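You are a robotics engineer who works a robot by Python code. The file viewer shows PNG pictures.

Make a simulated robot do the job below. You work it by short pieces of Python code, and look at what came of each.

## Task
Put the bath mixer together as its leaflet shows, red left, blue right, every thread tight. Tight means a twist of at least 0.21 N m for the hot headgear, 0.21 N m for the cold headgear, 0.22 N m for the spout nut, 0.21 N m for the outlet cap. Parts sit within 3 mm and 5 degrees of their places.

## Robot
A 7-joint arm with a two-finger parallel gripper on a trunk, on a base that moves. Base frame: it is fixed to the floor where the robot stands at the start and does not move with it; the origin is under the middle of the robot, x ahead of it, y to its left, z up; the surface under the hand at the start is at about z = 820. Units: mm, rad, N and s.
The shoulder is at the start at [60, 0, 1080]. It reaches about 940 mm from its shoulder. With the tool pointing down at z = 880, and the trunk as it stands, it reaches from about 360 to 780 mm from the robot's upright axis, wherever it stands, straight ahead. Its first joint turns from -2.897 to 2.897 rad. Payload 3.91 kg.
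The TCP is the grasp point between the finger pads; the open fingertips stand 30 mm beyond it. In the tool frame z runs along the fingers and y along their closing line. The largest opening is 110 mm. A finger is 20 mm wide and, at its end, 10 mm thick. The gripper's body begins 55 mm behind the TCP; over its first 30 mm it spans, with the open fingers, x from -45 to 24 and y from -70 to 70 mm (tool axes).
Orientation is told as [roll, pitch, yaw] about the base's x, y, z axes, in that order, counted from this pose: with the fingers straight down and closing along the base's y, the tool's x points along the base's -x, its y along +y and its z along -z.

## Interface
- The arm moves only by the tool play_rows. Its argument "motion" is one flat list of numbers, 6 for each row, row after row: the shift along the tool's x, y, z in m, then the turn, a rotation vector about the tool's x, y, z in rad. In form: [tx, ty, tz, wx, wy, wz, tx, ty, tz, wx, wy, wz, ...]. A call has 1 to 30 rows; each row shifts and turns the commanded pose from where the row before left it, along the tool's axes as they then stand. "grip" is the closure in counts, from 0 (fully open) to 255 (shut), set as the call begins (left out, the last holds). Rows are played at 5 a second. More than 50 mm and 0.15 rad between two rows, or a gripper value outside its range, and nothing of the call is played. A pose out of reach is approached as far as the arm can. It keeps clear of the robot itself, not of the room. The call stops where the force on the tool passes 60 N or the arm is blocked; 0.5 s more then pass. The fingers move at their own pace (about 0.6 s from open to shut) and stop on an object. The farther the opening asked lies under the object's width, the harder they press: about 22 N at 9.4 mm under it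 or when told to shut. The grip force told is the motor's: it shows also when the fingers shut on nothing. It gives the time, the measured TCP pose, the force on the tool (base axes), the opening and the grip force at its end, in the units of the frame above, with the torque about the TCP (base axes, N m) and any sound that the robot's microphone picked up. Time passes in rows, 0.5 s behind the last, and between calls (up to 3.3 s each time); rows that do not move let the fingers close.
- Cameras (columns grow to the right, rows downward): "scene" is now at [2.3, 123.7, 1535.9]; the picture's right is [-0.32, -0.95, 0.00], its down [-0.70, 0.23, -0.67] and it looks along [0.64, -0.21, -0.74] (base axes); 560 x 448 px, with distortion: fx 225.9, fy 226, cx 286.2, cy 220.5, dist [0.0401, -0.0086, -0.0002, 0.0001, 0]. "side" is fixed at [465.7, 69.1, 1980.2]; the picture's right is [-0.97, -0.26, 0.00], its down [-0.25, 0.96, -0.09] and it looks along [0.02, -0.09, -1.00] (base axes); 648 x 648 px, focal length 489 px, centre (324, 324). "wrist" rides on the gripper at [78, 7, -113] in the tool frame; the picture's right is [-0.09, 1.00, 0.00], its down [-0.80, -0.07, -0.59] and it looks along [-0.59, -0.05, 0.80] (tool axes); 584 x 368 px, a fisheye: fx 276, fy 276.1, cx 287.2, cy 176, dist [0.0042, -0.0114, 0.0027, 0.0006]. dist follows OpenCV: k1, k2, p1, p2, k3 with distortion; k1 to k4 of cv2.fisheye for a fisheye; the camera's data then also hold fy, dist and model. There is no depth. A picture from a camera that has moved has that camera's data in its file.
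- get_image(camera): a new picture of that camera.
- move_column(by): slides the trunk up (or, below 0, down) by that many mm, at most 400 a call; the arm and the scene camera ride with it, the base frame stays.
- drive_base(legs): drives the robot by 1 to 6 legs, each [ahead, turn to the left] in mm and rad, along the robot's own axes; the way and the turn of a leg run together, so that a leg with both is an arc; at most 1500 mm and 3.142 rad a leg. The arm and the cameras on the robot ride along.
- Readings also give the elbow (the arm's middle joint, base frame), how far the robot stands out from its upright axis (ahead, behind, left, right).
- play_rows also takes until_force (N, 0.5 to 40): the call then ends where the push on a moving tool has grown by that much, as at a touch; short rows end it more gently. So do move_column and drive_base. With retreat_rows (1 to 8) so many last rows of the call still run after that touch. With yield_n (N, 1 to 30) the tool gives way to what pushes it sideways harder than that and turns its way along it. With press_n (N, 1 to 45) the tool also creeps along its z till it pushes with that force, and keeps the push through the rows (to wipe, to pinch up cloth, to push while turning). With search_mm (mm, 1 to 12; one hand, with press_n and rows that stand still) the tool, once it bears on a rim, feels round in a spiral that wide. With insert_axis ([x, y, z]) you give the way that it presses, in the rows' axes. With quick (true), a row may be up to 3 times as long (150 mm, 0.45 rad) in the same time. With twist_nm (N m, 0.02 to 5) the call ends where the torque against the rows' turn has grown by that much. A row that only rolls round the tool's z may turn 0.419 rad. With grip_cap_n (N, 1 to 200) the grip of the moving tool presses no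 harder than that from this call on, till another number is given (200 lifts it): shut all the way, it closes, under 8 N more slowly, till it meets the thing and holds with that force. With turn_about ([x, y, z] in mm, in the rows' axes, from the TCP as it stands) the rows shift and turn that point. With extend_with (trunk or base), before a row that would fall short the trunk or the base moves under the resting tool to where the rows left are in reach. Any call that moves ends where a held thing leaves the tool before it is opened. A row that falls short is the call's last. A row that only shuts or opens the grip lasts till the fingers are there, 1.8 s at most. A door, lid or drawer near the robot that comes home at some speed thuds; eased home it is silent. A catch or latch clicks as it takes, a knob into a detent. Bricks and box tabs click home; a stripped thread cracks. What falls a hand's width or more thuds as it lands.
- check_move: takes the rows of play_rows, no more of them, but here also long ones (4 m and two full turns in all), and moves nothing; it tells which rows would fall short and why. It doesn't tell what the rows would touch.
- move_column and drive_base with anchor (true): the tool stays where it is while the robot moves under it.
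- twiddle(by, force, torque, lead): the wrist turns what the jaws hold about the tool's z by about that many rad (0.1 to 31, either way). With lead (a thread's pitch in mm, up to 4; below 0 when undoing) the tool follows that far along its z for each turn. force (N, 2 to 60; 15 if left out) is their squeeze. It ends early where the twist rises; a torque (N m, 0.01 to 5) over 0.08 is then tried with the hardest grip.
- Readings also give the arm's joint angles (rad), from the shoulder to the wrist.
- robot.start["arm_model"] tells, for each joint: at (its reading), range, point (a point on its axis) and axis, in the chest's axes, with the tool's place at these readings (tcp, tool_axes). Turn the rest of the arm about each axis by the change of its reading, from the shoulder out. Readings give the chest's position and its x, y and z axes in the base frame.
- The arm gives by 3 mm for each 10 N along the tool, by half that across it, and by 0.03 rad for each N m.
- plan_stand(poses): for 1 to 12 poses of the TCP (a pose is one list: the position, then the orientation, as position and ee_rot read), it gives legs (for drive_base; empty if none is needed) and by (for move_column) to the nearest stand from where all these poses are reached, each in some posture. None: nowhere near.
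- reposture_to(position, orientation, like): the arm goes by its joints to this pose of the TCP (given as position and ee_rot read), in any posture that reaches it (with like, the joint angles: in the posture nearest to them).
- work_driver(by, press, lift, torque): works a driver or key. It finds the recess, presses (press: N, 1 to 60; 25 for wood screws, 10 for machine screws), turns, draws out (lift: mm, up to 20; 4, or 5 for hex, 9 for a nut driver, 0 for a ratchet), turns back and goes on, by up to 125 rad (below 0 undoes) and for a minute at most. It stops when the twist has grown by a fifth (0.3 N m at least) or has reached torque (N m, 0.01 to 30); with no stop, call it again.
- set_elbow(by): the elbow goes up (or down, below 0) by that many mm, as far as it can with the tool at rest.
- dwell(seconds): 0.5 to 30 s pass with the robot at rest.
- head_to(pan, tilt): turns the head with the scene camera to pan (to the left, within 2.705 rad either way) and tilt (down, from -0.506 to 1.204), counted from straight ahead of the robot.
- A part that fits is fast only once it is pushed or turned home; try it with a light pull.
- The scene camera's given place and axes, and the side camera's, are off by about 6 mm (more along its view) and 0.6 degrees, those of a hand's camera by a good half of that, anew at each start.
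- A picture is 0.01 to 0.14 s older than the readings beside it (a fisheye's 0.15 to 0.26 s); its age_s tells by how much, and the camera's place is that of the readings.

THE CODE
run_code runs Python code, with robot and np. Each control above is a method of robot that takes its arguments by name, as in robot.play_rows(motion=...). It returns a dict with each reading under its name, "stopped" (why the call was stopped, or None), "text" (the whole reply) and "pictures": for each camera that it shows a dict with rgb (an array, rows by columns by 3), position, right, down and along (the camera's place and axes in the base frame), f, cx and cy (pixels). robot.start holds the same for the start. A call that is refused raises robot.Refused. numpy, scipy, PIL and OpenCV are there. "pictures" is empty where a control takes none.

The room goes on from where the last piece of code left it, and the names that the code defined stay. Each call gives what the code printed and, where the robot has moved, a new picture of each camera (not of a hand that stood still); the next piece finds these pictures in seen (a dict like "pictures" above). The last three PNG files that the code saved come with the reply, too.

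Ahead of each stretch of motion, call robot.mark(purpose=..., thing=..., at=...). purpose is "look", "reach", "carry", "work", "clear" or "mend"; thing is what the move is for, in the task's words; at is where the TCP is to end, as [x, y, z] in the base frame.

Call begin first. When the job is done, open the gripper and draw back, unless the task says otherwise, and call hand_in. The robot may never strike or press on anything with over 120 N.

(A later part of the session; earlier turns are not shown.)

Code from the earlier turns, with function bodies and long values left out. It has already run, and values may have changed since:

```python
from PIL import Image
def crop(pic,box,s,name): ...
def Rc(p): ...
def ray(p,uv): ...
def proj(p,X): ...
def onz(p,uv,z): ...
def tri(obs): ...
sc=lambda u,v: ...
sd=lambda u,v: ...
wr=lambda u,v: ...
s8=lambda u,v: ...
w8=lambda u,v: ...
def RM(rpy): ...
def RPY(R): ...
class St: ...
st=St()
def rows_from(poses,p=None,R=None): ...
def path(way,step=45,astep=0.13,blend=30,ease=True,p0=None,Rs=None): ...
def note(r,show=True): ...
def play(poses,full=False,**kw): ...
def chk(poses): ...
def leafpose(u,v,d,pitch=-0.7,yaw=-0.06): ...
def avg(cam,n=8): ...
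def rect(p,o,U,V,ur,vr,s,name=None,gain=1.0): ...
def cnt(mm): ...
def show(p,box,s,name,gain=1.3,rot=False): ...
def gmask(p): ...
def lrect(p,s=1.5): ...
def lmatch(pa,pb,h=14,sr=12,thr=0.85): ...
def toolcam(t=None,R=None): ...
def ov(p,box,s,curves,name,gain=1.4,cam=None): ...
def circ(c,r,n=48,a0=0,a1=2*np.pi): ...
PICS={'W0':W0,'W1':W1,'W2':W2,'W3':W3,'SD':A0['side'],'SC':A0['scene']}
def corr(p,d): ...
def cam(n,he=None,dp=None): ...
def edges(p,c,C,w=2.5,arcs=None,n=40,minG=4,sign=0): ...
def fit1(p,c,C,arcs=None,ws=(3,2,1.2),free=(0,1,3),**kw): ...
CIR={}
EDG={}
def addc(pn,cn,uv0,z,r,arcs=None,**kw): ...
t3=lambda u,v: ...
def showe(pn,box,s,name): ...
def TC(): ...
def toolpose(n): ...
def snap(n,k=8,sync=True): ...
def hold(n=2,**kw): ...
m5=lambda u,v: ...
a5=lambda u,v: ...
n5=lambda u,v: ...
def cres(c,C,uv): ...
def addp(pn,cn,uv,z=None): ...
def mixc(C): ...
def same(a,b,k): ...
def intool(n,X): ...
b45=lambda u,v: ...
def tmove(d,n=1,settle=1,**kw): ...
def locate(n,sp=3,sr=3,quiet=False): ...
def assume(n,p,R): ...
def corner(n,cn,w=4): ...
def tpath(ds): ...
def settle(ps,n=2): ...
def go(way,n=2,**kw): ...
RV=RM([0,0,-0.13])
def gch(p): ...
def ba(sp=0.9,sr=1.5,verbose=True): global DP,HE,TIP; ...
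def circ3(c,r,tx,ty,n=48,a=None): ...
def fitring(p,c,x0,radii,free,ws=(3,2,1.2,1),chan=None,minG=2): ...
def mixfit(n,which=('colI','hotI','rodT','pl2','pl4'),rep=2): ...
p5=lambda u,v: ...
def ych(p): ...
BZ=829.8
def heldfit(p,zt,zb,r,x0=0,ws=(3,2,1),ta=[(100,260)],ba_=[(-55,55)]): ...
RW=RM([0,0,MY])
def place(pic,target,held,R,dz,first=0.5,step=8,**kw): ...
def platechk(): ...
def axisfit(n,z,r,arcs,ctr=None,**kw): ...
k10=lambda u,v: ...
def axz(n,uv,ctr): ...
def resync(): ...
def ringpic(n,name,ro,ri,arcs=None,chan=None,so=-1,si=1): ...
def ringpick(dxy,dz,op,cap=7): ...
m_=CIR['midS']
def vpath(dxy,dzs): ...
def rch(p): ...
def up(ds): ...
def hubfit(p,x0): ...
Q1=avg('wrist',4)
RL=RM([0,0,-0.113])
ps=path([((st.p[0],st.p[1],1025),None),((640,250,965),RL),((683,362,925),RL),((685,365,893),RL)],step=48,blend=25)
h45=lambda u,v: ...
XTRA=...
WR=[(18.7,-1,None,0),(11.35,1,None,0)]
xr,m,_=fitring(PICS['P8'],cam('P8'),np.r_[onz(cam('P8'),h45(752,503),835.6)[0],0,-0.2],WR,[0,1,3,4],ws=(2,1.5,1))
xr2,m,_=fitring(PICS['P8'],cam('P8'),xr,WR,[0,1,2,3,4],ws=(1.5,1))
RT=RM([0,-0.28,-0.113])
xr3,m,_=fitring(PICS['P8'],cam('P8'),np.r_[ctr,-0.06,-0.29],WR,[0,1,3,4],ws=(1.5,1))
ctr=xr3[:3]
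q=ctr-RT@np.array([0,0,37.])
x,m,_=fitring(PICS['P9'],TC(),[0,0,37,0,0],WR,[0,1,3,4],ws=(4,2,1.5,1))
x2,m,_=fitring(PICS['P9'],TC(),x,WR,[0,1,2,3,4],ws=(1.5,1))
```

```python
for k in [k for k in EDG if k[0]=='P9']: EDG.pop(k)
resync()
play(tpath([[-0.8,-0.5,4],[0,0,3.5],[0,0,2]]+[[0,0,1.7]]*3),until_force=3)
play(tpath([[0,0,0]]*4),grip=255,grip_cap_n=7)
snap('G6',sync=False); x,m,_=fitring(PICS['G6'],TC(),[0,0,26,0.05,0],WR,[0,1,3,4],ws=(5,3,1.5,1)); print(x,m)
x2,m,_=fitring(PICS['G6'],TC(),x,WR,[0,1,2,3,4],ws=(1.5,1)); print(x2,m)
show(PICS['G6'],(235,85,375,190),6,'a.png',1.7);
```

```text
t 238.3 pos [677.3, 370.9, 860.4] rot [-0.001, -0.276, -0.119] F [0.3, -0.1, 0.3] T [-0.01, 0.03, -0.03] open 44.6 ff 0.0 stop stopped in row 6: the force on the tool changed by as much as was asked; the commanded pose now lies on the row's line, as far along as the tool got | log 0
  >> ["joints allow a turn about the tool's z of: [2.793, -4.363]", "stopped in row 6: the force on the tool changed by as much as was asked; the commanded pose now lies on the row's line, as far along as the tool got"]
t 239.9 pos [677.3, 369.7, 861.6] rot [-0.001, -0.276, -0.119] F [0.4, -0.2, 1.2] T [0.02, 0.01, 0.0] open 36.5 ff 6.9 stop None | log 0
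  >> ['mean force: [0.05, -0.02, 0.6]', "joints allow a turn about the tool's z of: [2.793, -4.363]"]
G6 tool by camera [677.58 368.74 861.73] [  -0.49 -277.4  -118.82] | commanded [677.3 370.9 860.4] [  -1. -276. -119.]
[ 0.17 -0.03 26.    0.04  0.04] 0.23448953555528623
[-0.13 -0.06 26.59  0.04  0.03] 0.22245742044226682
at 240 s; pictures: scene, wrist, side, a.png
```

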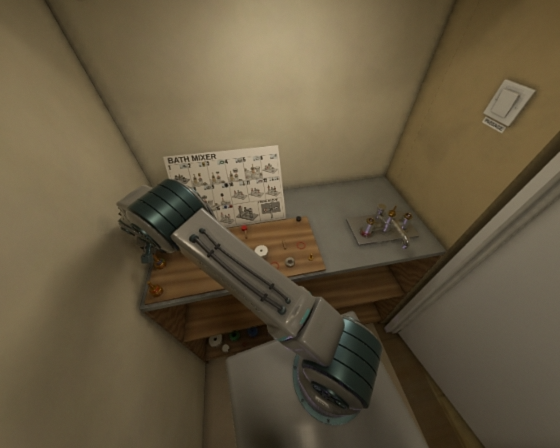

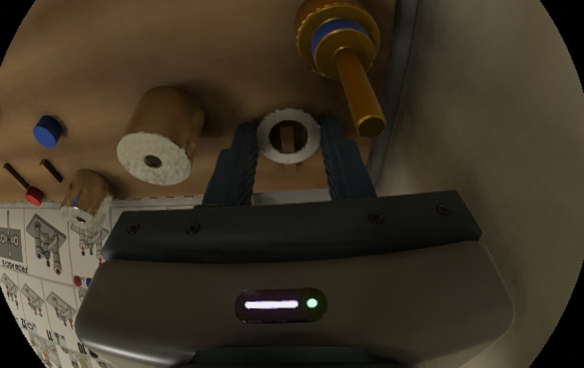

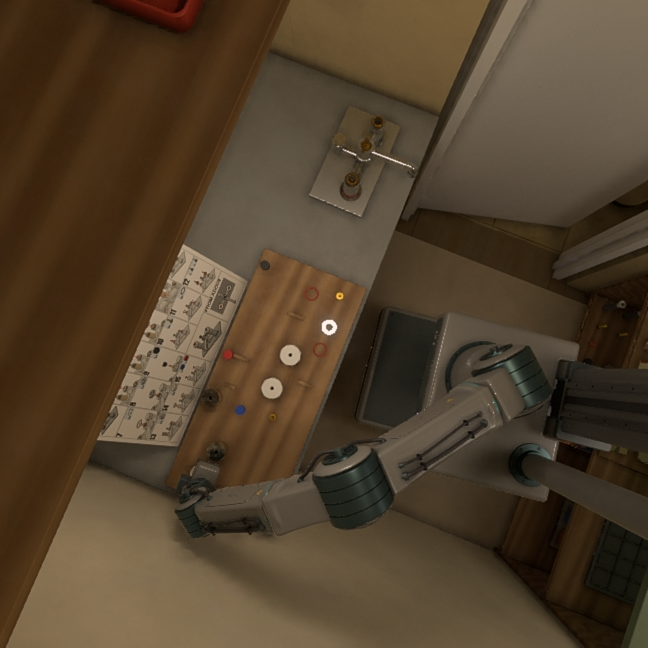

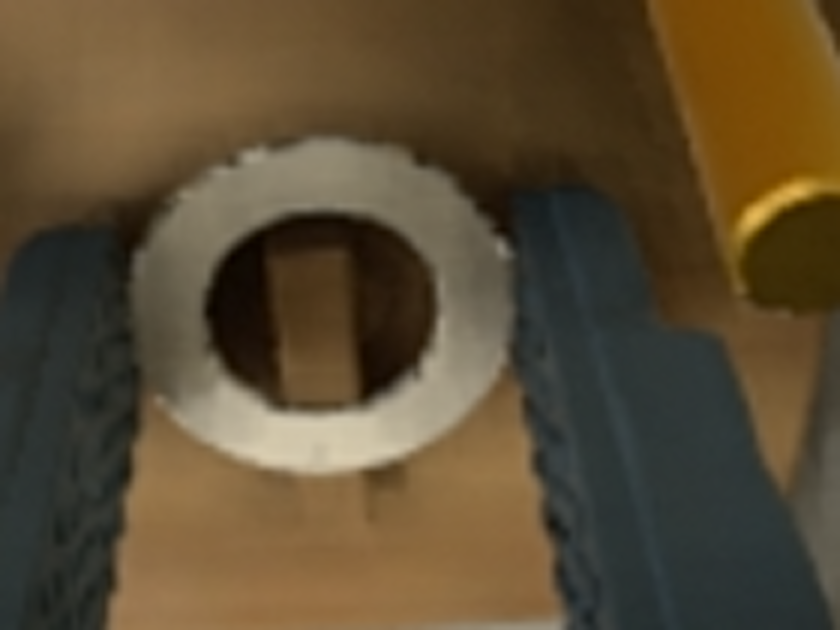

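```python
resync(); HELD=np.array([0,0,28.5]); q=np.array([m_[0],m_[1],977])-RW@HELD
robot.mark(purpose='carry',thing='white washer',at=[float(q[0]),float(q[1]),958.])
ps=path([(st.p+[-5,-8,75],None),((q[0]+15,q[1]+110,1018),RW),((q[0],q[1],1018),RW),(q,RW)],step=40,blend=16)
print(len(ps)); play(settle(ps,2))
snap('M26',sync=False); mixfit('M26',('colI','hotI','pl2','pl4'))
x,m,_=fitring(PICS['M26'],TC(),x2,WR,[0,1,3,4],ws=(1.5,1)); print(x,m); print('axis',intool('M26',CIR['spgT']))
showe('M26',(130,0,450,200),4,'a.png');
```

```text
24
t 245.3 pos [506.8, -442.1, 1003.8] rot [0.001, 0.0, -0.151] F [0.8, -0.7, -0.5] T [0.02, 0.02, 0.03] open 36.5 ff 6.5 stop None | log 0
  >> ['mean force: [-0.11, 0.04, -0.18]', "joints allow a turn about the tool's z of: [4.363, -2.967]"]
M26 tool by camera [ 506.16 -441.12 1005.18] [   1.73   -0.87 -150.37] | commanded [ 501.91 -442.25 1005.5 ] [   0.      0.   -155.66]
colI [-0.05  0.05  0.    0.  ] 36 0.16
hotI [ 0.02 -0.01  0.    0.  ] 22 0.12
M26 dp [-0.87  0.68 -1.13  0.28 -0.14 -0.29] cost 5.8 tool [ 505.8  -441.95 1006.47] [   1.46   -0.57 -150.21] cmd [ 501.91 -442.25 1005.5 ] [   0.      0.   -155.66]
[ 0.05  0.1  26.59  0.01  0.03] 0.3400455905702482
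axis [ 3.93 -1.19 64.74]
at 245 s; pictures: scene, wrist, side, a.png
```

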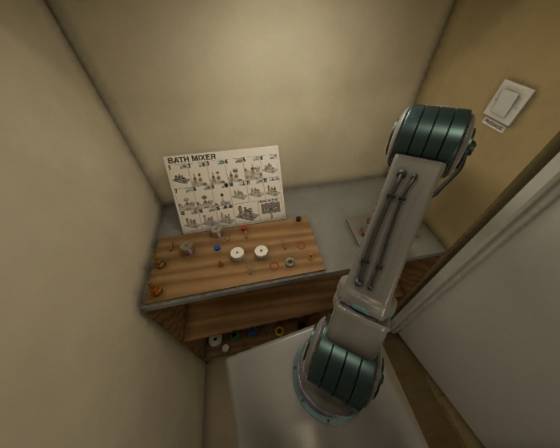

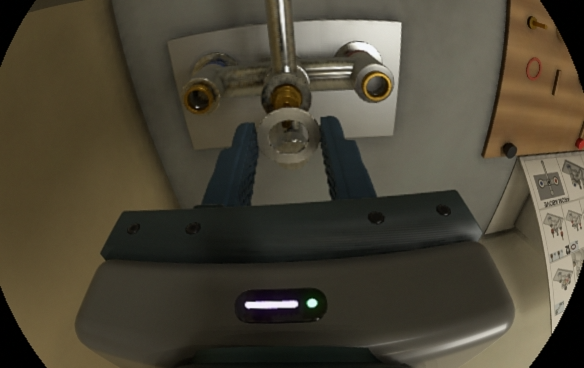

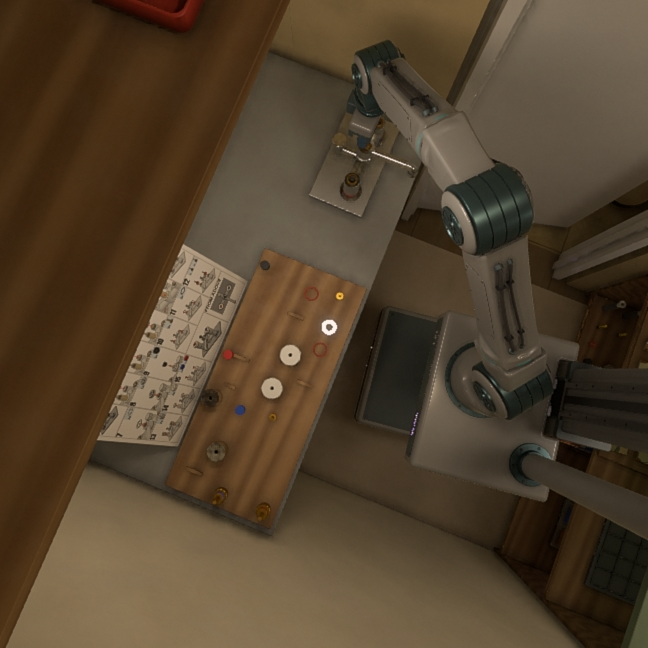

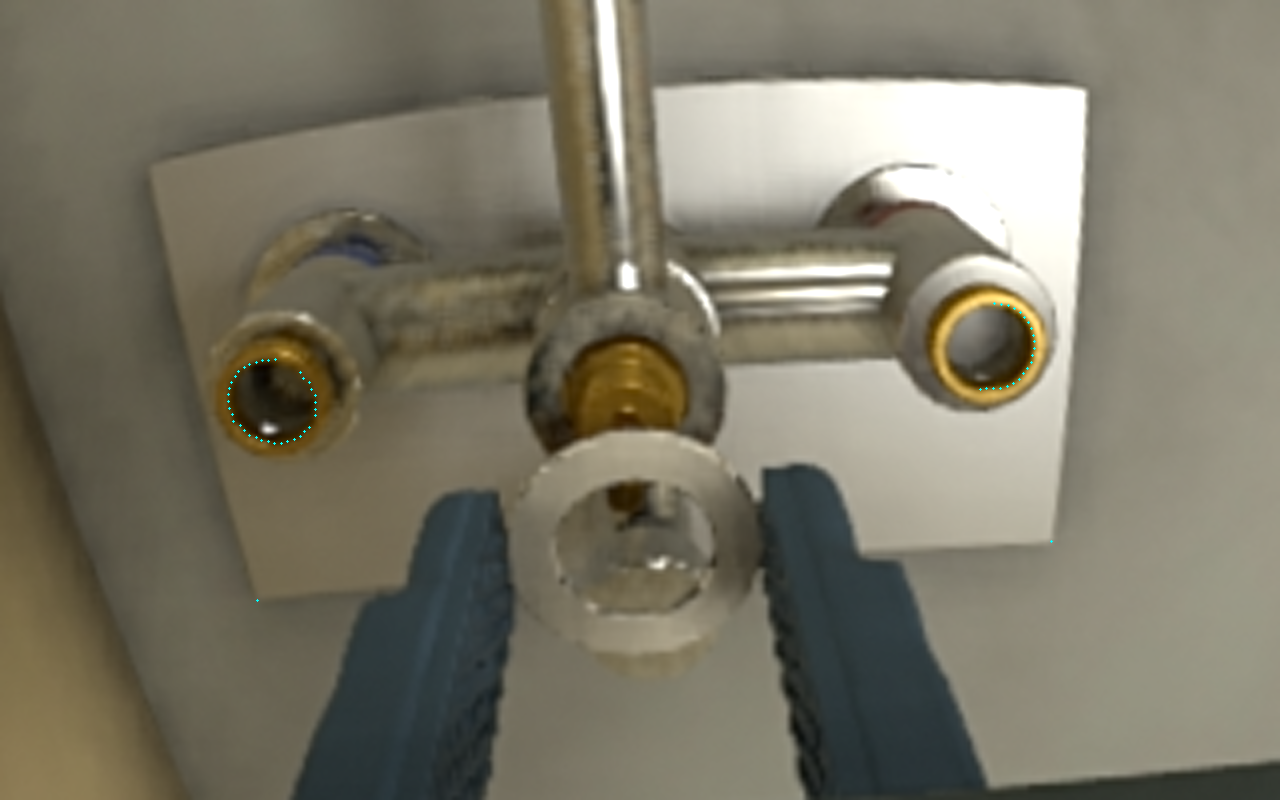

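```python
place('M26',np.r_[CIR['midS'][:2],930],HELD,RW,3.5,first=0.4,step=18)
snap('M27',sync=False); mixfit('M27',('colI','hotI','pl2','pl4')); a=intool('M27',np.r_[CIR['midS'][:2],930]); print('axis',a)
st.p,st.R=toolpose('M27')
play(vpath(a[:2]*0.8,[0.5,1.5,1.5,1.5,1.5,1.5]),until_force=3)
snap('M28',sync=False); mixfit('M28',('colI','hotI','pl2','pl4')); print('axis',intool('M28',np.r_[CIR['midS'][:2],930]))
show(PICS['M28'],(225,80,355,200),7,'a.png',1.6);
```

```text
t 246.6 pos [501.0, -440.8, 961.0] rot [0.001, 0.0, -0.157] F [-0.5, -0.6, -0.5] T [-0.02, -0.04, -0.02] open 36.5 ff 7.0 stop None | log 0
  >> ['mean force: [-0.05, -0.25, -0.44]', "joints allow a turn about the tool's z of: [4.363, -2.967]"]
M27 tool by camera [ 502.08 -443.1   960.71] [  -0.92   -0.98 -157.89] | commanded [ 501.77 -442.46  962.  ] [   0.      0.   -155.66]
colI [ 0.02 -0.    0.    0.  ] 38 0.13
hotI [-0.03 -0.    0.    0.  ] 21 0.13
M27 dp [ 1.04 -0.46 -1.36 -0.43  0.2   0.15] cost 6.5 tool [ 501.25 -441.79  961.57] [  -0.71   -1.43 -157.88] cmd [ 501.77 -442.46  962.  ] [   0.      0.   -155.66]
axis [-0.57 -0.56 31.57]
t 248.1 pos [501.0, -443.4, 959.0] rot [0.001, 0.0, -0.157] F [0.0, 0.5, 1.2] T [0.02, -0.03, 0.04] open 36.5 ff 6.8 stop stopped in row 5: the force on the tool changed by as much as was asked; the commanded pose now lies on the row's line, as far along as the tool got | log 0
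  >> ["joints allow a turn about the tool's z of: [4.363, -2.967]", "stopped in row 5: the force on the tool changed by as much as was asked; the commanded pose now lies on the row's line, as far along as the tool got"]
M28 tool by camera [ 500.93 -442.77  960.19] [   0.42   -2.13 -157.86] | commanded [ 501.  -443.4  959. ] [   1.    0. -157.]
colI [ 0.05 -0.03  0.    0.  ] 38 0.22
hotI [0.01 0.04 0.   0.  ] 20 0.12
M28 dp [-0.56 -0.27  0.6   0.12  0.64 -0.12] cost 9.3 tool [ 500.94 -443.26  959.54] [   0.87   -2.05 -157.38] cmd [ 501.  -443.4  959. ] [   1.    0. -157.]
axis [-0.63  0.9  29.55]
at 248 s; pictures: scene, wrist, side, a.png
```

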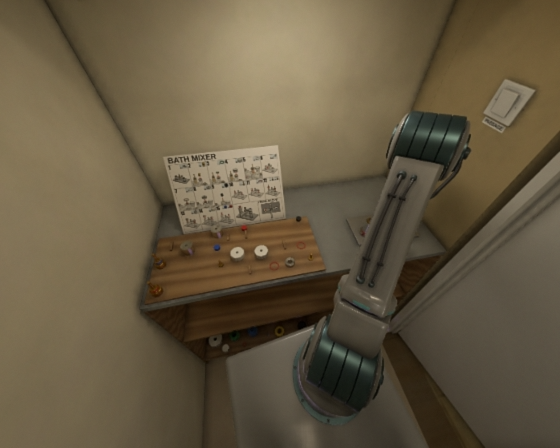

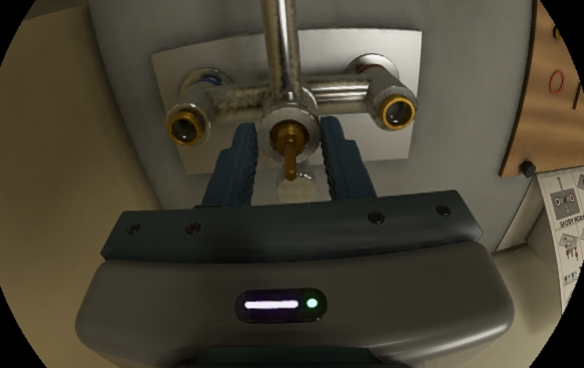

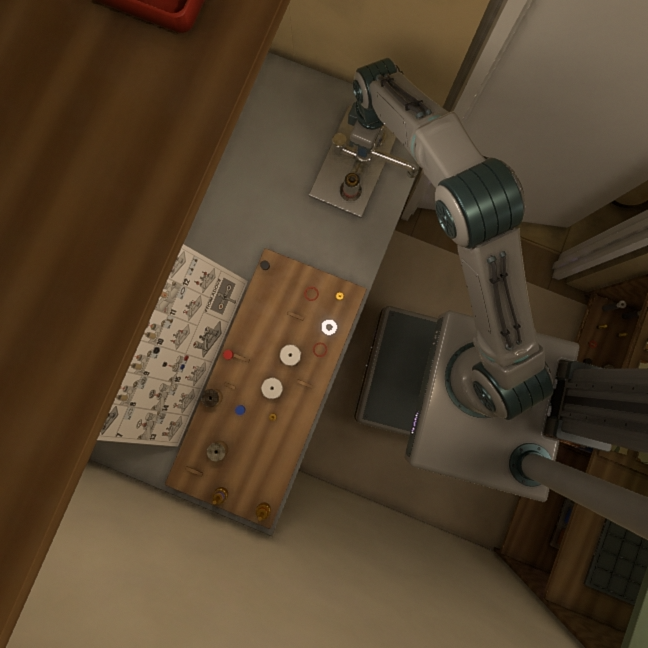

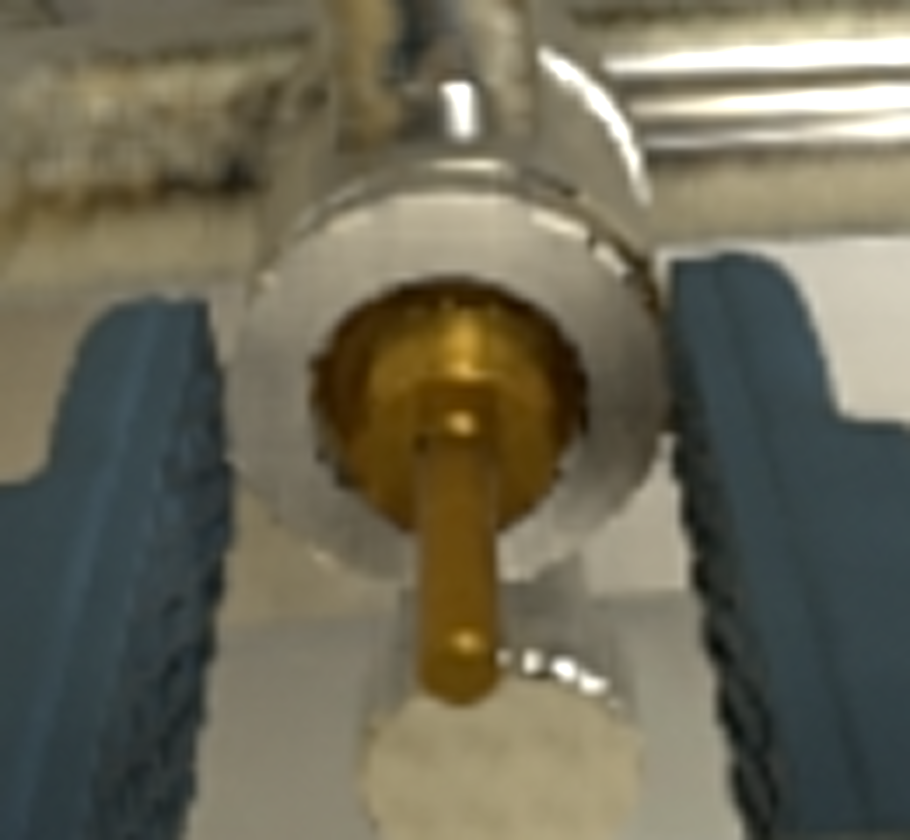

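```python
st.p,st.R=toolpose('M28')
play(vpath((-0.45,0.65),[-0.4,0.8,1.0,0,0]))
snap('M29',sync=False); mixfit('M29',('colI','hotI','pl2','pl4')); print('axis',intool('M29',np.r_[CIR['midS'][:2],930]))
show(PICS['M29'],(225,80,355,200),7,'a.png',1.6);
```

```text
t 249.1 pos [501.9, -443.3, 958.7] rot [0.0, 0.0, -0.157] F [0.7, -0.9, 2.4] T [-0.04, -0.04, -0.04] open 36.5 ff 6.3 stop None | log 0
  >> ['mean force: [-0.55, -0.86, 2.24]', "joints allow a turn about the tool's z of: [4.363, -2.967]"]
M29 tool by camera [ 500.99 -442.39  959.62] [  -0.07   -1.11 -158.94] | commanded [ 501.48 -442.69  958.15] [   0.87   -2.05 -157.38]
colI [0.02 0.02 0.   0.  ] 39 0.21
hotI [0.02 0.   0.   0.  ] 22 0.13
M29 dp [-0.44  0.09  0.39  0.08  0.79 -0.59] cost 11.5 tool [ 501.19 -442.79  959.35] [   0.22   -1.06 -158.  ] cmd [ 501.48 -442.69  958.15] [   0.87   -2.05 -157.38]
axis [-0.49  0.41 29.35]
at 249 s; pictures: scene, wrist, side, a.png
```

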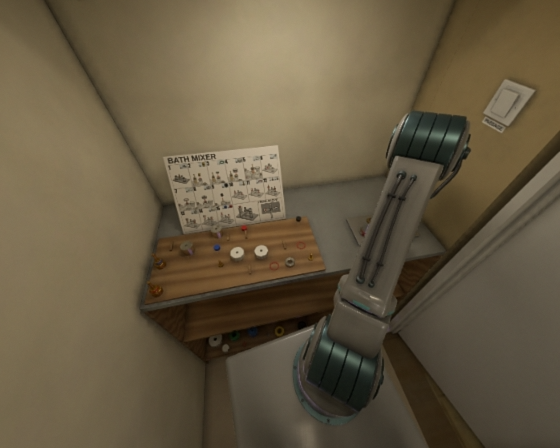

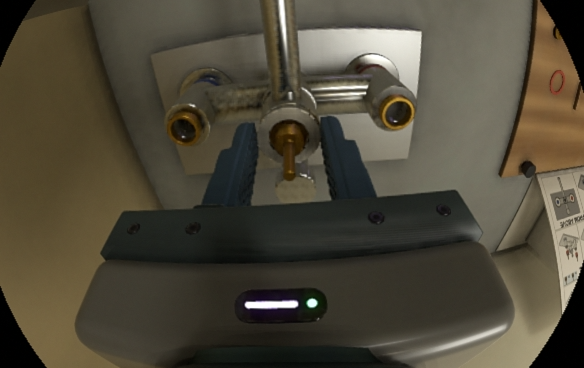

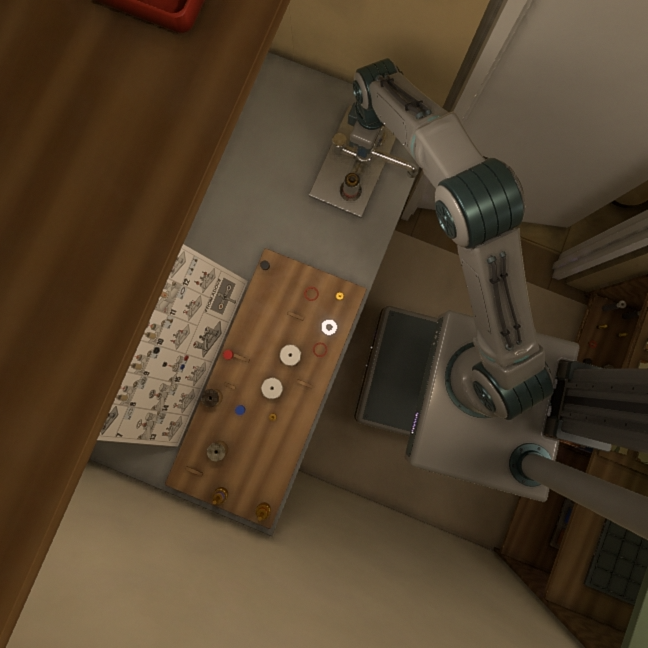

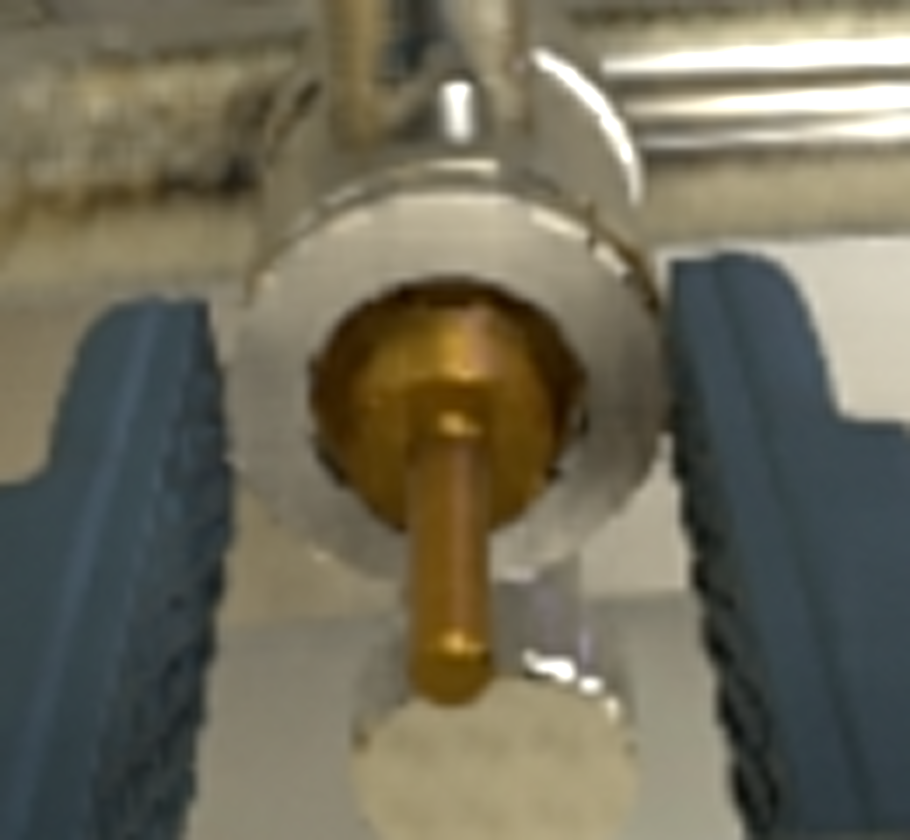

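```python
robot.mark(purpose='clear',thing='white washer',at=[501,-443,1015])
play(up([0.5,1,8,0]),grip=cnt(45),grip_cap_n=200)
snap('M30',sync=False); mixfit('M30',('colI','hotI','pl2','pl4'))
c=cam('M30')
for z in(930.5,):
    xs,m,_=fitring(PICS['M30'],c,np.r_[CIR['midS'][:2],z,0,0],[(18.7,0,[(20,340)],0),(11.35,1,[(60,300)],0)],[0,1,3,4],ws=(2,1.5,1)); print(xs,m,CIR['midS'])
ov(PICS['M30'],(225,70,355,190),7,[circ(np.r_[CIR['midS'][:2],930.5],r) for r in(18.7,11.35)],'a.png',1.6,c);
```

```text
t 250.4 pos [502.9, -442.6, 967.2] rot [0.0, 0.0, -0.157] F [-0.8, -0.1, -0.1] T [0.01, 0.03, 0.0] open 44.3 ff 0.1 stop None | log 0
  >> ["joints allow a turn about the tool's z of: [4.363, -2.967]"]
M30 tool by camera [ 501.33 -442.32  967.44] [  -1.38   -2.54 -158.47] | commanded [ 501.48 -442.69  967.65] [   0.87   -2.05 -157.38]
colI [ 0.03 -0.01  0.    0.  ] 36 0.25
hotI [-0.03 -0.01  0.    0.  ] 22 0.11
M30 dp [ 0.11 -0.39  0.7   0.54 -0.21  0.6 ] cost 7.4 tool [ 501.39 -442.25  966.61] [  -1.15   -2.02 -159.08] cmd [ 501.48 -442.69  967.65] [   0.87   -2.05 -157.38]
[ 500.78 -442.91  930.5    -0.02   -0.1 ] 0.28344572966332526 [ 501.77 -442.46  893.03   19.31]
at 250 s; pictures: scene, wrist, side, a.png
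```

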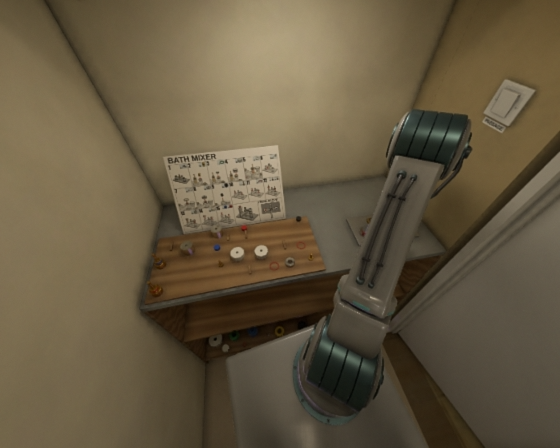

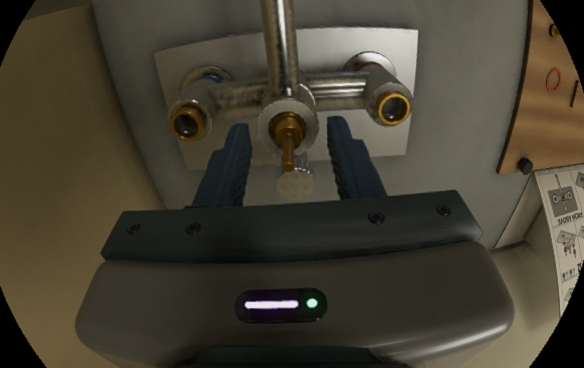

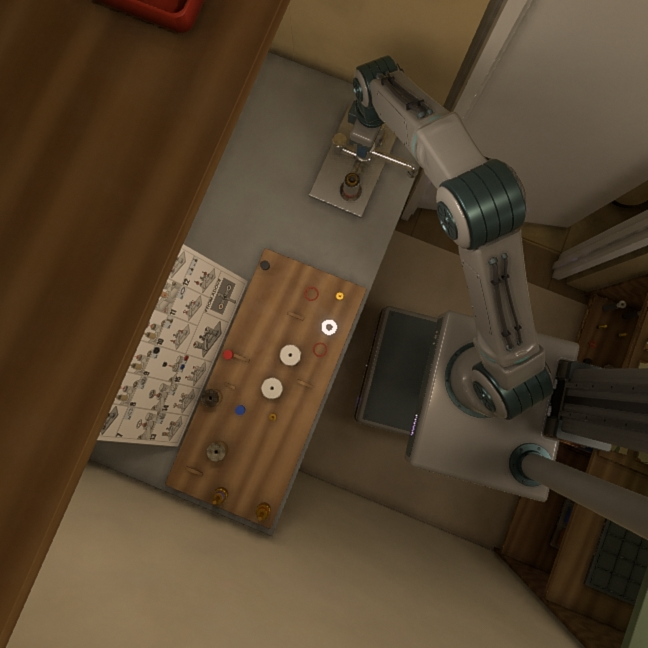

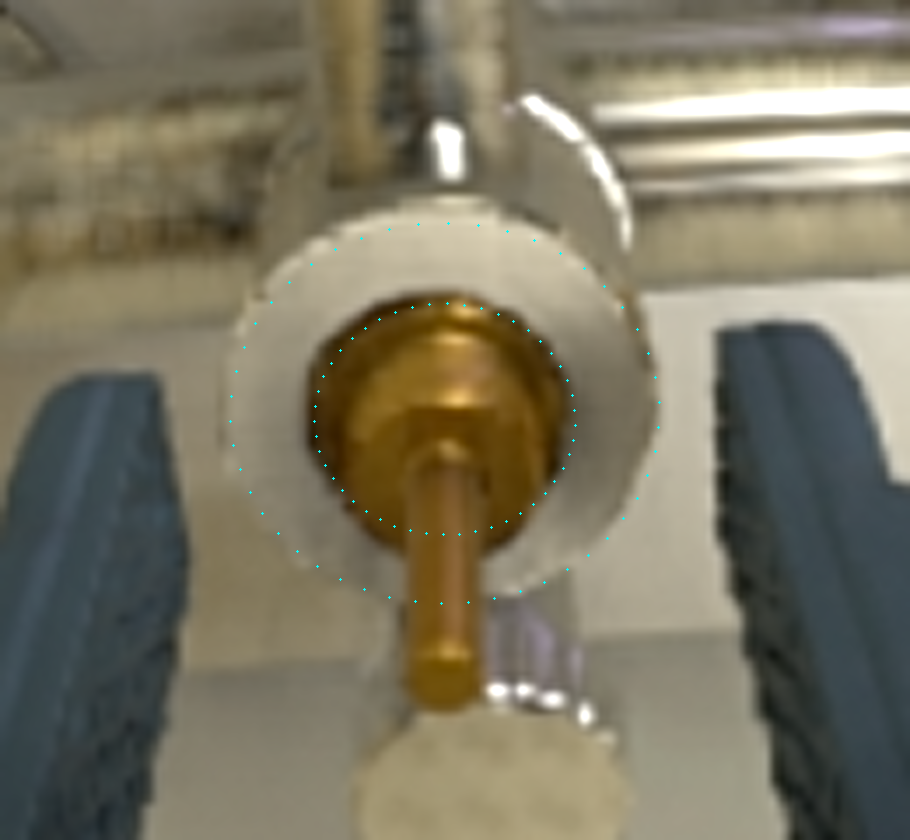

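```python
o=fitring(PICS['M26'],cam('M26'),np.r_[CIR['midS'][:2],928.5,0,0],[(18.9,0,[(50,150),(215,300)],0),(11.3,0,[(90,270)],0)],[0,1],ws=(2,1.5,1),minG=3); print('hub top',o)
o=fitring(PICS['M30'],c,np.r_[CIR['midS'][:2],930.5,0,0],[(18.7,0,[(15,100),(260,330)],0),(11.35,1,[(100,260)],0)],[0,1,3,4],ws=(1.5,1),minG=2); print('ring',o)
SC7=avg('scene',10); SD7=avg('side',10)
cs=corr(SC7,np.zeros(6))
Image.fromarray(np.hstack([ov(PICS['M26'],(245,70,335,150),9,[circ(np.r_[CIR['midS'][:2],928.5],r) for r in(18.9,11.3)],None,1.6,cam('M26')),show(PICS['M30'],(245,85,335,165),9,None,2.2)])).save('a.png')
```

```text
hub top (array([ 500.28, -442.17,  928.5 ,    0.  ,    0.  ]), 0.28178787580149633, [17, 19])
ring (array([ 500.9 , -442.71,  930.5 ,   -0.04,   -0.1 ]), 0.22140759011799205, [17, 11])
at 250 s; pictures: a.png
```

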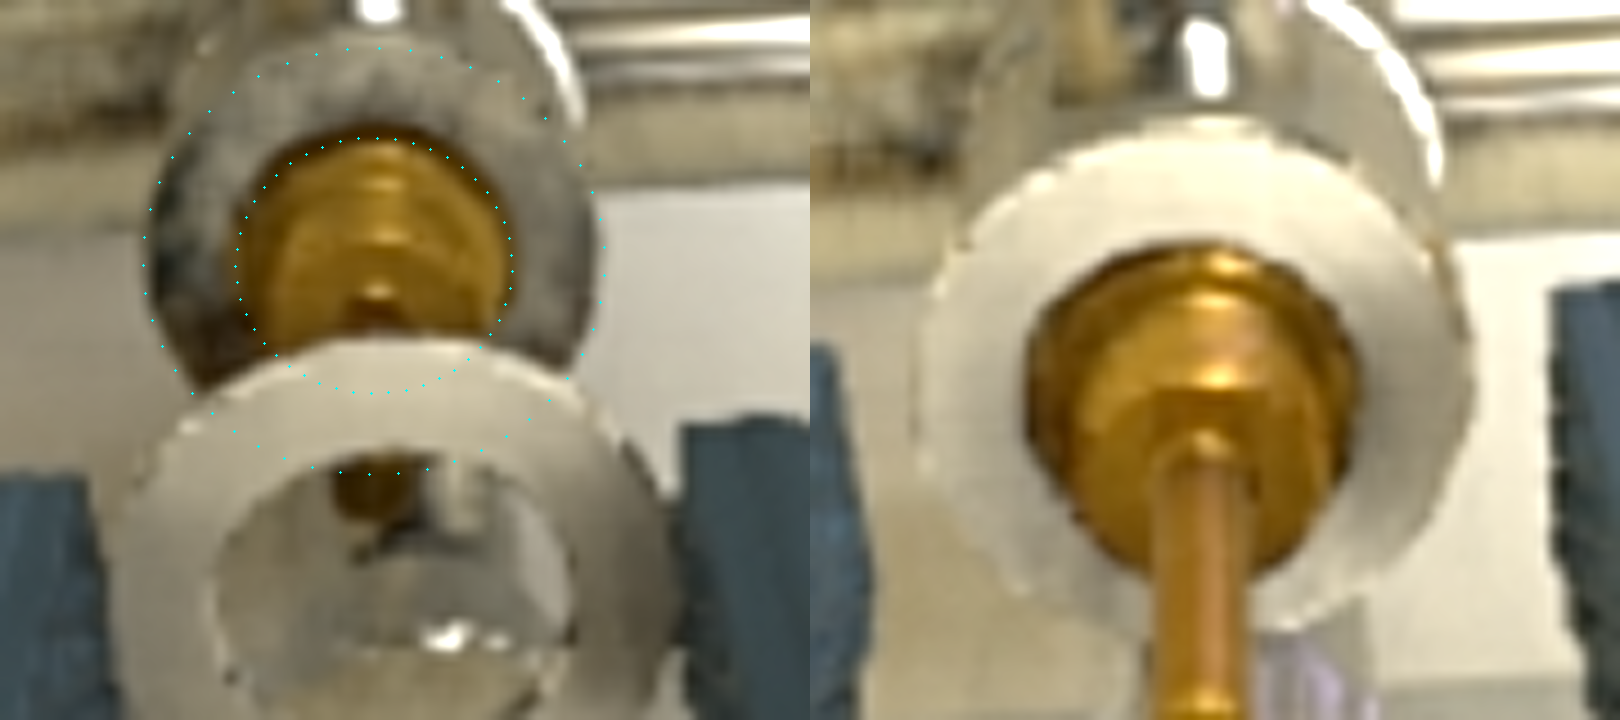

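```python
st.p,st.R=toolpose('M30'); nu=CIR['nut']
robot.mark(purpose='reach',thing='spout nut',at=[float(nu[0]),float(nu[1]),864.5])
go([((st.p[0],st.p[1],1025),None),((484,-90,940),RV),((nu[0],nu[1],888),RV)],blend=25,n=3,step=48)
snap('P10',sync=False)
addc('P10','nut',None,0,0,[(-100,100)],ws=(5,3,1.5,1))
showe('P10',(100,20,520,200),4,'a.png');
```

```text
t 253.5 pos [479.2, -32.7, 888.5] rot [0.0, -0.002, -0.13] F [-0.3, 0.4, 0.1] T [-0.04, 0.03, 0.0] open 44.3 ff 0.0 stop None | log 0
  >> ['mean force: [-0.02, 0.15, -0.01]', "joints allow a turn about the tool's z of: [4.014, -4.189]"]
P10 tool by camera [479.89 -33.64 887.58] [   0.15   -1.93 -131.48] | commanded [479.91 -32.83 888.  ] [   0.    0. -130.]
P10 nut [479.62 -33.07 843.21  17.82] 23 0.25
at 254 s; pictures: scene, wrist, side, a.png
```

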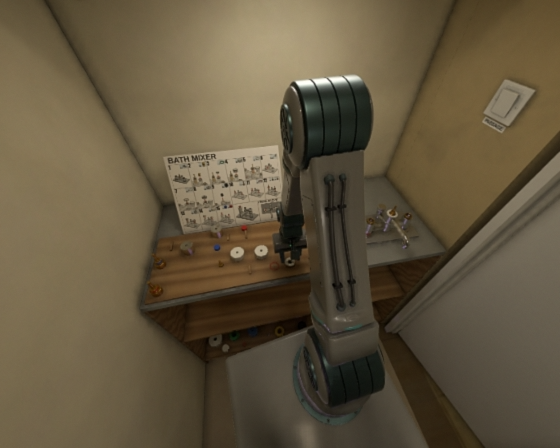

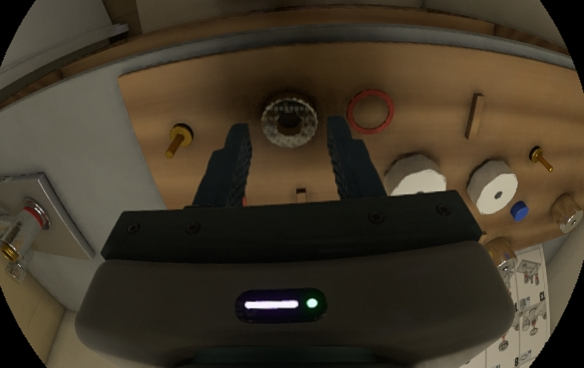

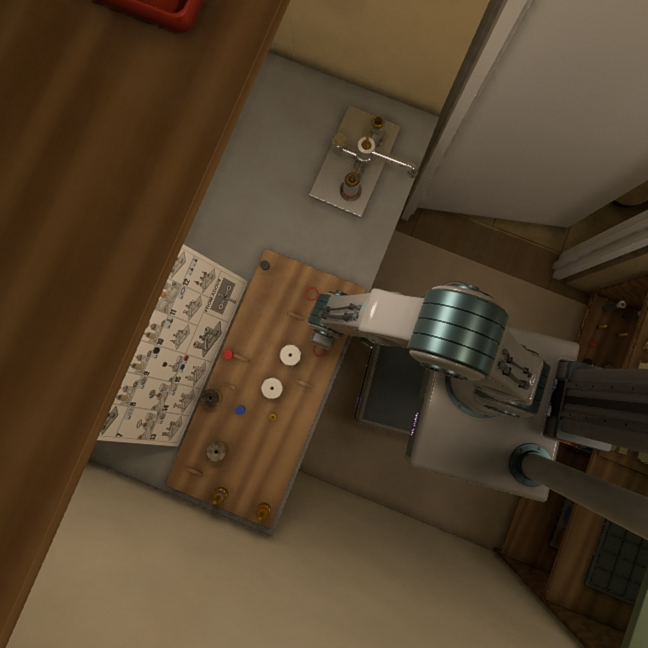

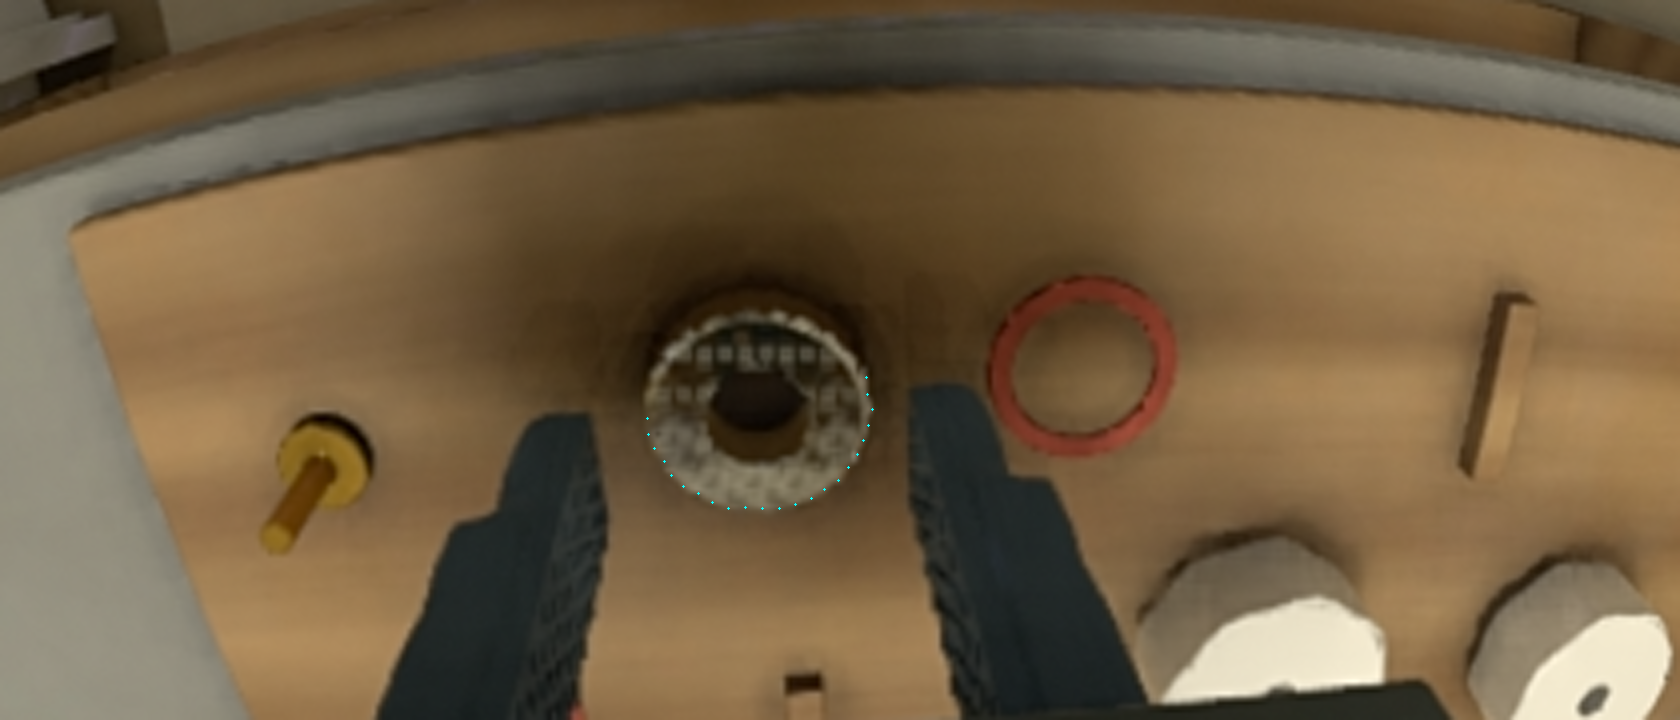

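```python
f4=lambda u,v:(100+(u+.5)/4-.5,20+(v+.5)/4-.5)
C,uv,m=fit1(rch(PICS['P10']),cam('P10'),np.r_[CIR['rr2'][:2],831.8,17.2],[(-100,100)],ws=(4,2,1),sign=-1); EDG['P10','rr2']=uv; print(C,m)
print('red inner',fit1(rch(PICS['P10']),cam('P10'),np.r_[C[:3],13],[(90,270)],ws=(2,1),sign=1,free=(3,))[0])
XTRA.append(same('rr1','rr2',[2,3])); EDG.pop(('SD','rr2')); EDG.pop(('W0','rr2')); EDG.pop(('SD','nut')); EDG.pop(('P7','nut')); EDG.pop(('W0','nut'))
XTRA.append((lambda C:np.r_[C['nut'][2]-843.2]/0.7,['nut']))
addp('P10','j1P',f4(276,538),858); addp('P7','j1P',(60+282/4-.5,30+573/4-.5)); addp('W0','j1P',wr(653,155))
addc('P10','j1D',f4(322,466),836,7.5,ws=(2,1),sign=-1); addc('P7','j1D',(60+328/4-.5,30+505/4-.5),836,7.5,ws=(2,1),sign=-1)
addc('P6','j2D',(150+654/4-.5,40+562/4-.5),836,7.5,[(30,330)],ws=(2,1),sign=-1); addc('P5','j2D',t3(452,536),836,7.5,ws=(2,1),sign=-1)
addp('P10','j2P',(550.3,168.3)); 
XTRA+=[same('j1P','j1D',[0,1]),same('j2P','j2D',[0,1]),same('j1D','j2D',[2,3]),same('j1P','j2P',[2])]
addc('P6','rr2b',None,0,0) if False else None
EDG.pop(('P10','j2P'))
ba(verbose=['P10','nut','rr1','rr2','j1P','j1D','j2P','j2D'])
print(intool('P10',CIR['nut']))
place('P10',np.r_[CIR['nut'][:2],BZ],np.array([0,0,34.5]),RV,0,first=0.4,step=14,n=1)
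hold(2,grip=255)
snap('G7',sync=False); zb=st.mp[2]-BZ-0.3
a,b=heldfit(PICS['G7'],zb-13,zb,17.5,ta=[(120,240)])
ov(PICS['G7'],(235,85,345,180),7,[circ(a[:3],17.5),circ(b[:3],17.5),circ(a[:3],7.9)],'a.png',1.7,TC());
```

```text
[487.79  22.25 831.8   17.05] 0.10892349104025506
red inner [487.79  22.25 831.8   12.78]
P10 j1D [ 474.35 -111.12  836.      7.92] 29 0.11
P7 j1D [ 475.9  -110.63  836.      7.55] 21 0.13
P6 j2D [555.18 203.28 836.     8.53] 21 0.28
P5 j2D [553.73 202.76 836.     8.39] 33 0.19
HE [-0.24  4.42  0.13 -1.31 -1.38 -1.68] sd [0.18 0.26 0.37 0.98 0.76 0.75] tip [ 9.6  29.93  0.92] cam in tool [  76.11    6.58 -114.4 ]
P10 [ 0.43  0.18 -0.43 -0.08  0.18  0.03]
rr1 [ 541.8  -100.11  831.79   17.16] [0.64 0.49 0.5  0.12]
nut [479.84 -32.6  843.2   17.89] [0.74 0.53 0.7  0.17]
rr2 [487.98  22.85 831.79  17.15] [0.75 0.67 0.5  0.12]
j2P [554.52 202.05 859.01   0.  ] [0.56 0.56 0.6  0.13]
j1P [ 475.07 -111.68  859.01    0.  ] [0.56 0.5  0.6  0.13]
j1D [ 475.07 -111.68  834.91    8.16] [0.56 0.5  0.6  0.07]
j2D [554.51 202.06 834.91   8.28] [0.56 0.56 0.6  0.07]
bad [(('SD', 'sh2'), 4.3), (('M1', 'midS'), 4.7), (('M2', 'midS'), 4.0), (('M3', 'rodT'), 4.3), (('M4', 'rodT'), 4.6), (('P8', 'sh1'), 4.4), (('P8', 'sh2'), 4.9)]
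[ 0.23  0.54 44.84]
t 254.5 pos [478.3, -31.8, 865.1] rot [0.0, -0.002, -0.13] F [-0.3, -0.1, -0.8] T [-0.03, 0.0, 0.02] open 44.3 ff 0.0 stop None | log 0
  >> ["joints allow a turn about the tool's z of: [4.189, -4.189]"]
t 255.3 pos [478.4, -31.7, 865.1] rot [0.0, -0.002, -0.13] F [-1.6, 0.0, -0.3] T [0.02, 0.0, -0.02] open 34.5 ff 22.4 stop None | log 0
  >> ['mean force: [0.1, 0.3, 0.13]', "joints allow a turn about the tool's z of: [4.189, -4.189]"]
G7 tool by camera [479.11 -32.32 865.26] [   0.51   -0.42 -126.96] | commanded [479.84 -32.6  864.3 ] [   0.    0. -130.]
top [-1.34  0.23 22.   17.5 ] 21 0.13 bottom [-2.27 -0.01 35.   17.5 ] 19 0.19
at 255 s; pictures: scene, wrist, side, a.png
```

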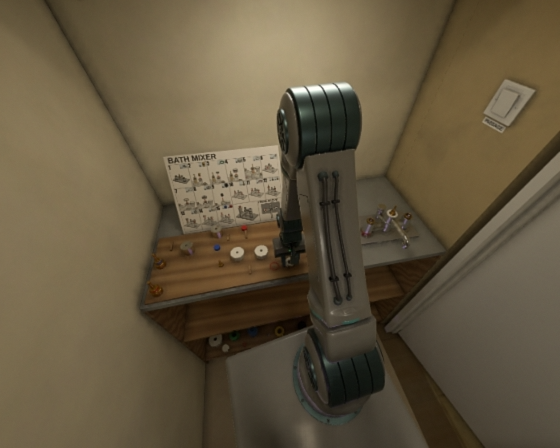

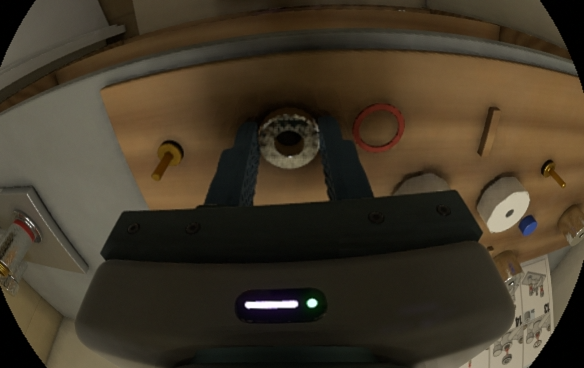

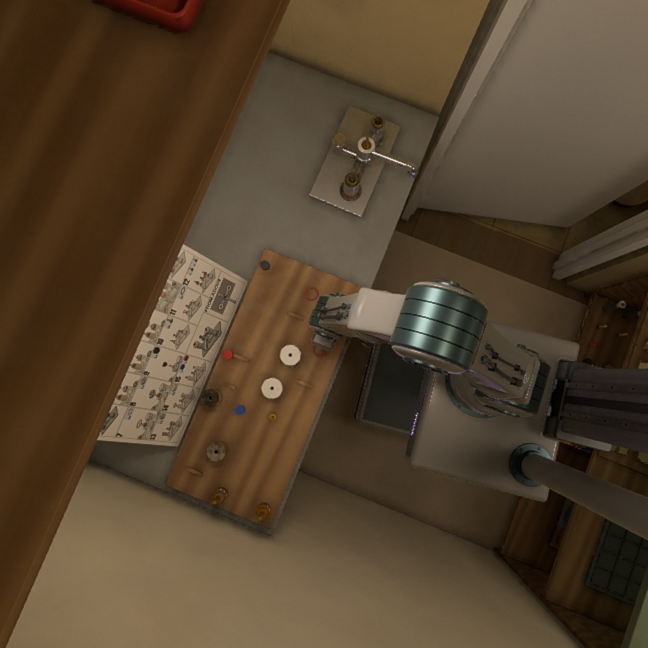

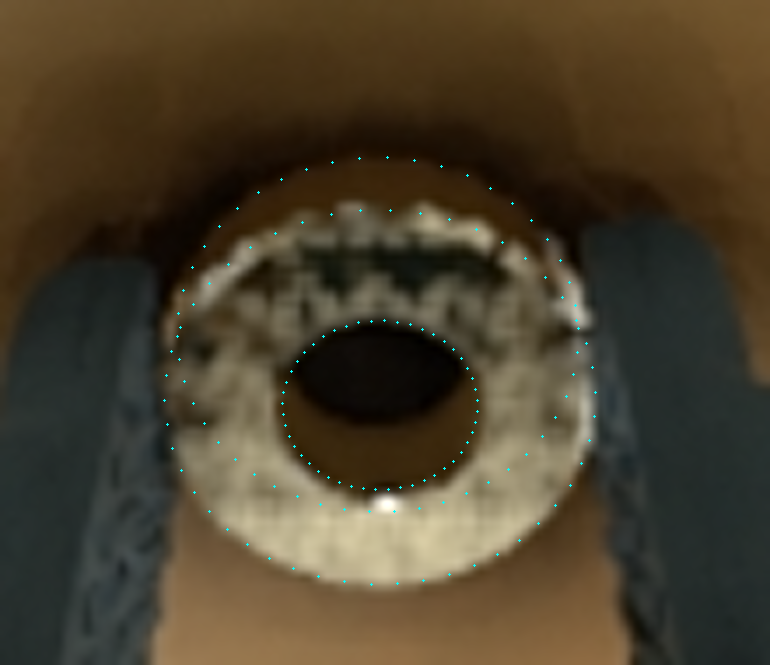

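```python
print(fit1(PICS['G7'],TC(),[-2,0,23.3,8.0],None,ws=(2,1),sign=1)[::2], fit1(PICS['G7'],TC(),[-2,0,34.7,8.0],[(130,230)],ws=(2,1),sign=1,free=(0,1))[::2])
HELD=np.array([-2.0,0,34.7]); q=np.array([m_[0],m_[1],976])-RW@HELD; m_=CIR['midS']
st.R=st.mR.copy()
robot.mark(purpose='carry',thing='spout nut',at=[float(q[0]),float(q[1]),975.])
ps=path([(st.p+[0,-5,60],None),((q[0],q[1]+90,1022),RW),((q[0],q[1],1022),RW),(q,RW)],step=45,blend=16)
play(settle(ps,3))
snap('M31',sync=False); mixfit('M31',('colI','hotI','pl2','pl4')); print('axis',intool('M31',CIR['spgT']))
print(fit1(PICS['M31'],TC(),[-2,0,23.3,17.5],[(120,240)],ws=(2,1),free=(0,1))[::2])
```

```text
(array([-2.55,  0.11, 23.3 ,  8.59]), 0.19405729715397496) (array([-2.72, -0.11, 34.7 ,  8.  ]), 0.11869601682191483)
t 258.4 pos [501.5, -440.6, 1010.7] rot [0.003, 0.003, -0.155] F [0.7, -0.8, -0.8] T [0.01, 0.03, 0.02] open 34.5 ff 21.7 stop None | log 0
  >> ['mean force: [0.03, -0.05, -1.02]', "joints allow a turn about the tool's z of: [4.363, -2.967]"]
M31 tool by camera [ 500.83 -439.4  1011.45] [   1.63    3.34 -153.44] | commanded [ 499.94 -441.94 1010.7 ] [   0.      0.   -155.66]
colI [-0.11  0.09  0.    0.  ] 37 0.22
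hotI [ 0.07 -0.01  0.    0.  ] 22 0.13
M31 dp [-0.85  0.24  0.14 -0.14  0.47 -2.69] cost 8.0 tool [ 500.92 -440.25 1011.49] [   0.4     3.32 -151.  ] cmd [ 499.94 -441.94 1010.7 ] [   0.      0.   -155.66]
axis [-1.44 -2.03 69.71]
(array([-2.15, -0.02, 23.3 , 17.5 ]), 0.10715030035716372)
at 258 s; pictures: scene, wrist, side
```

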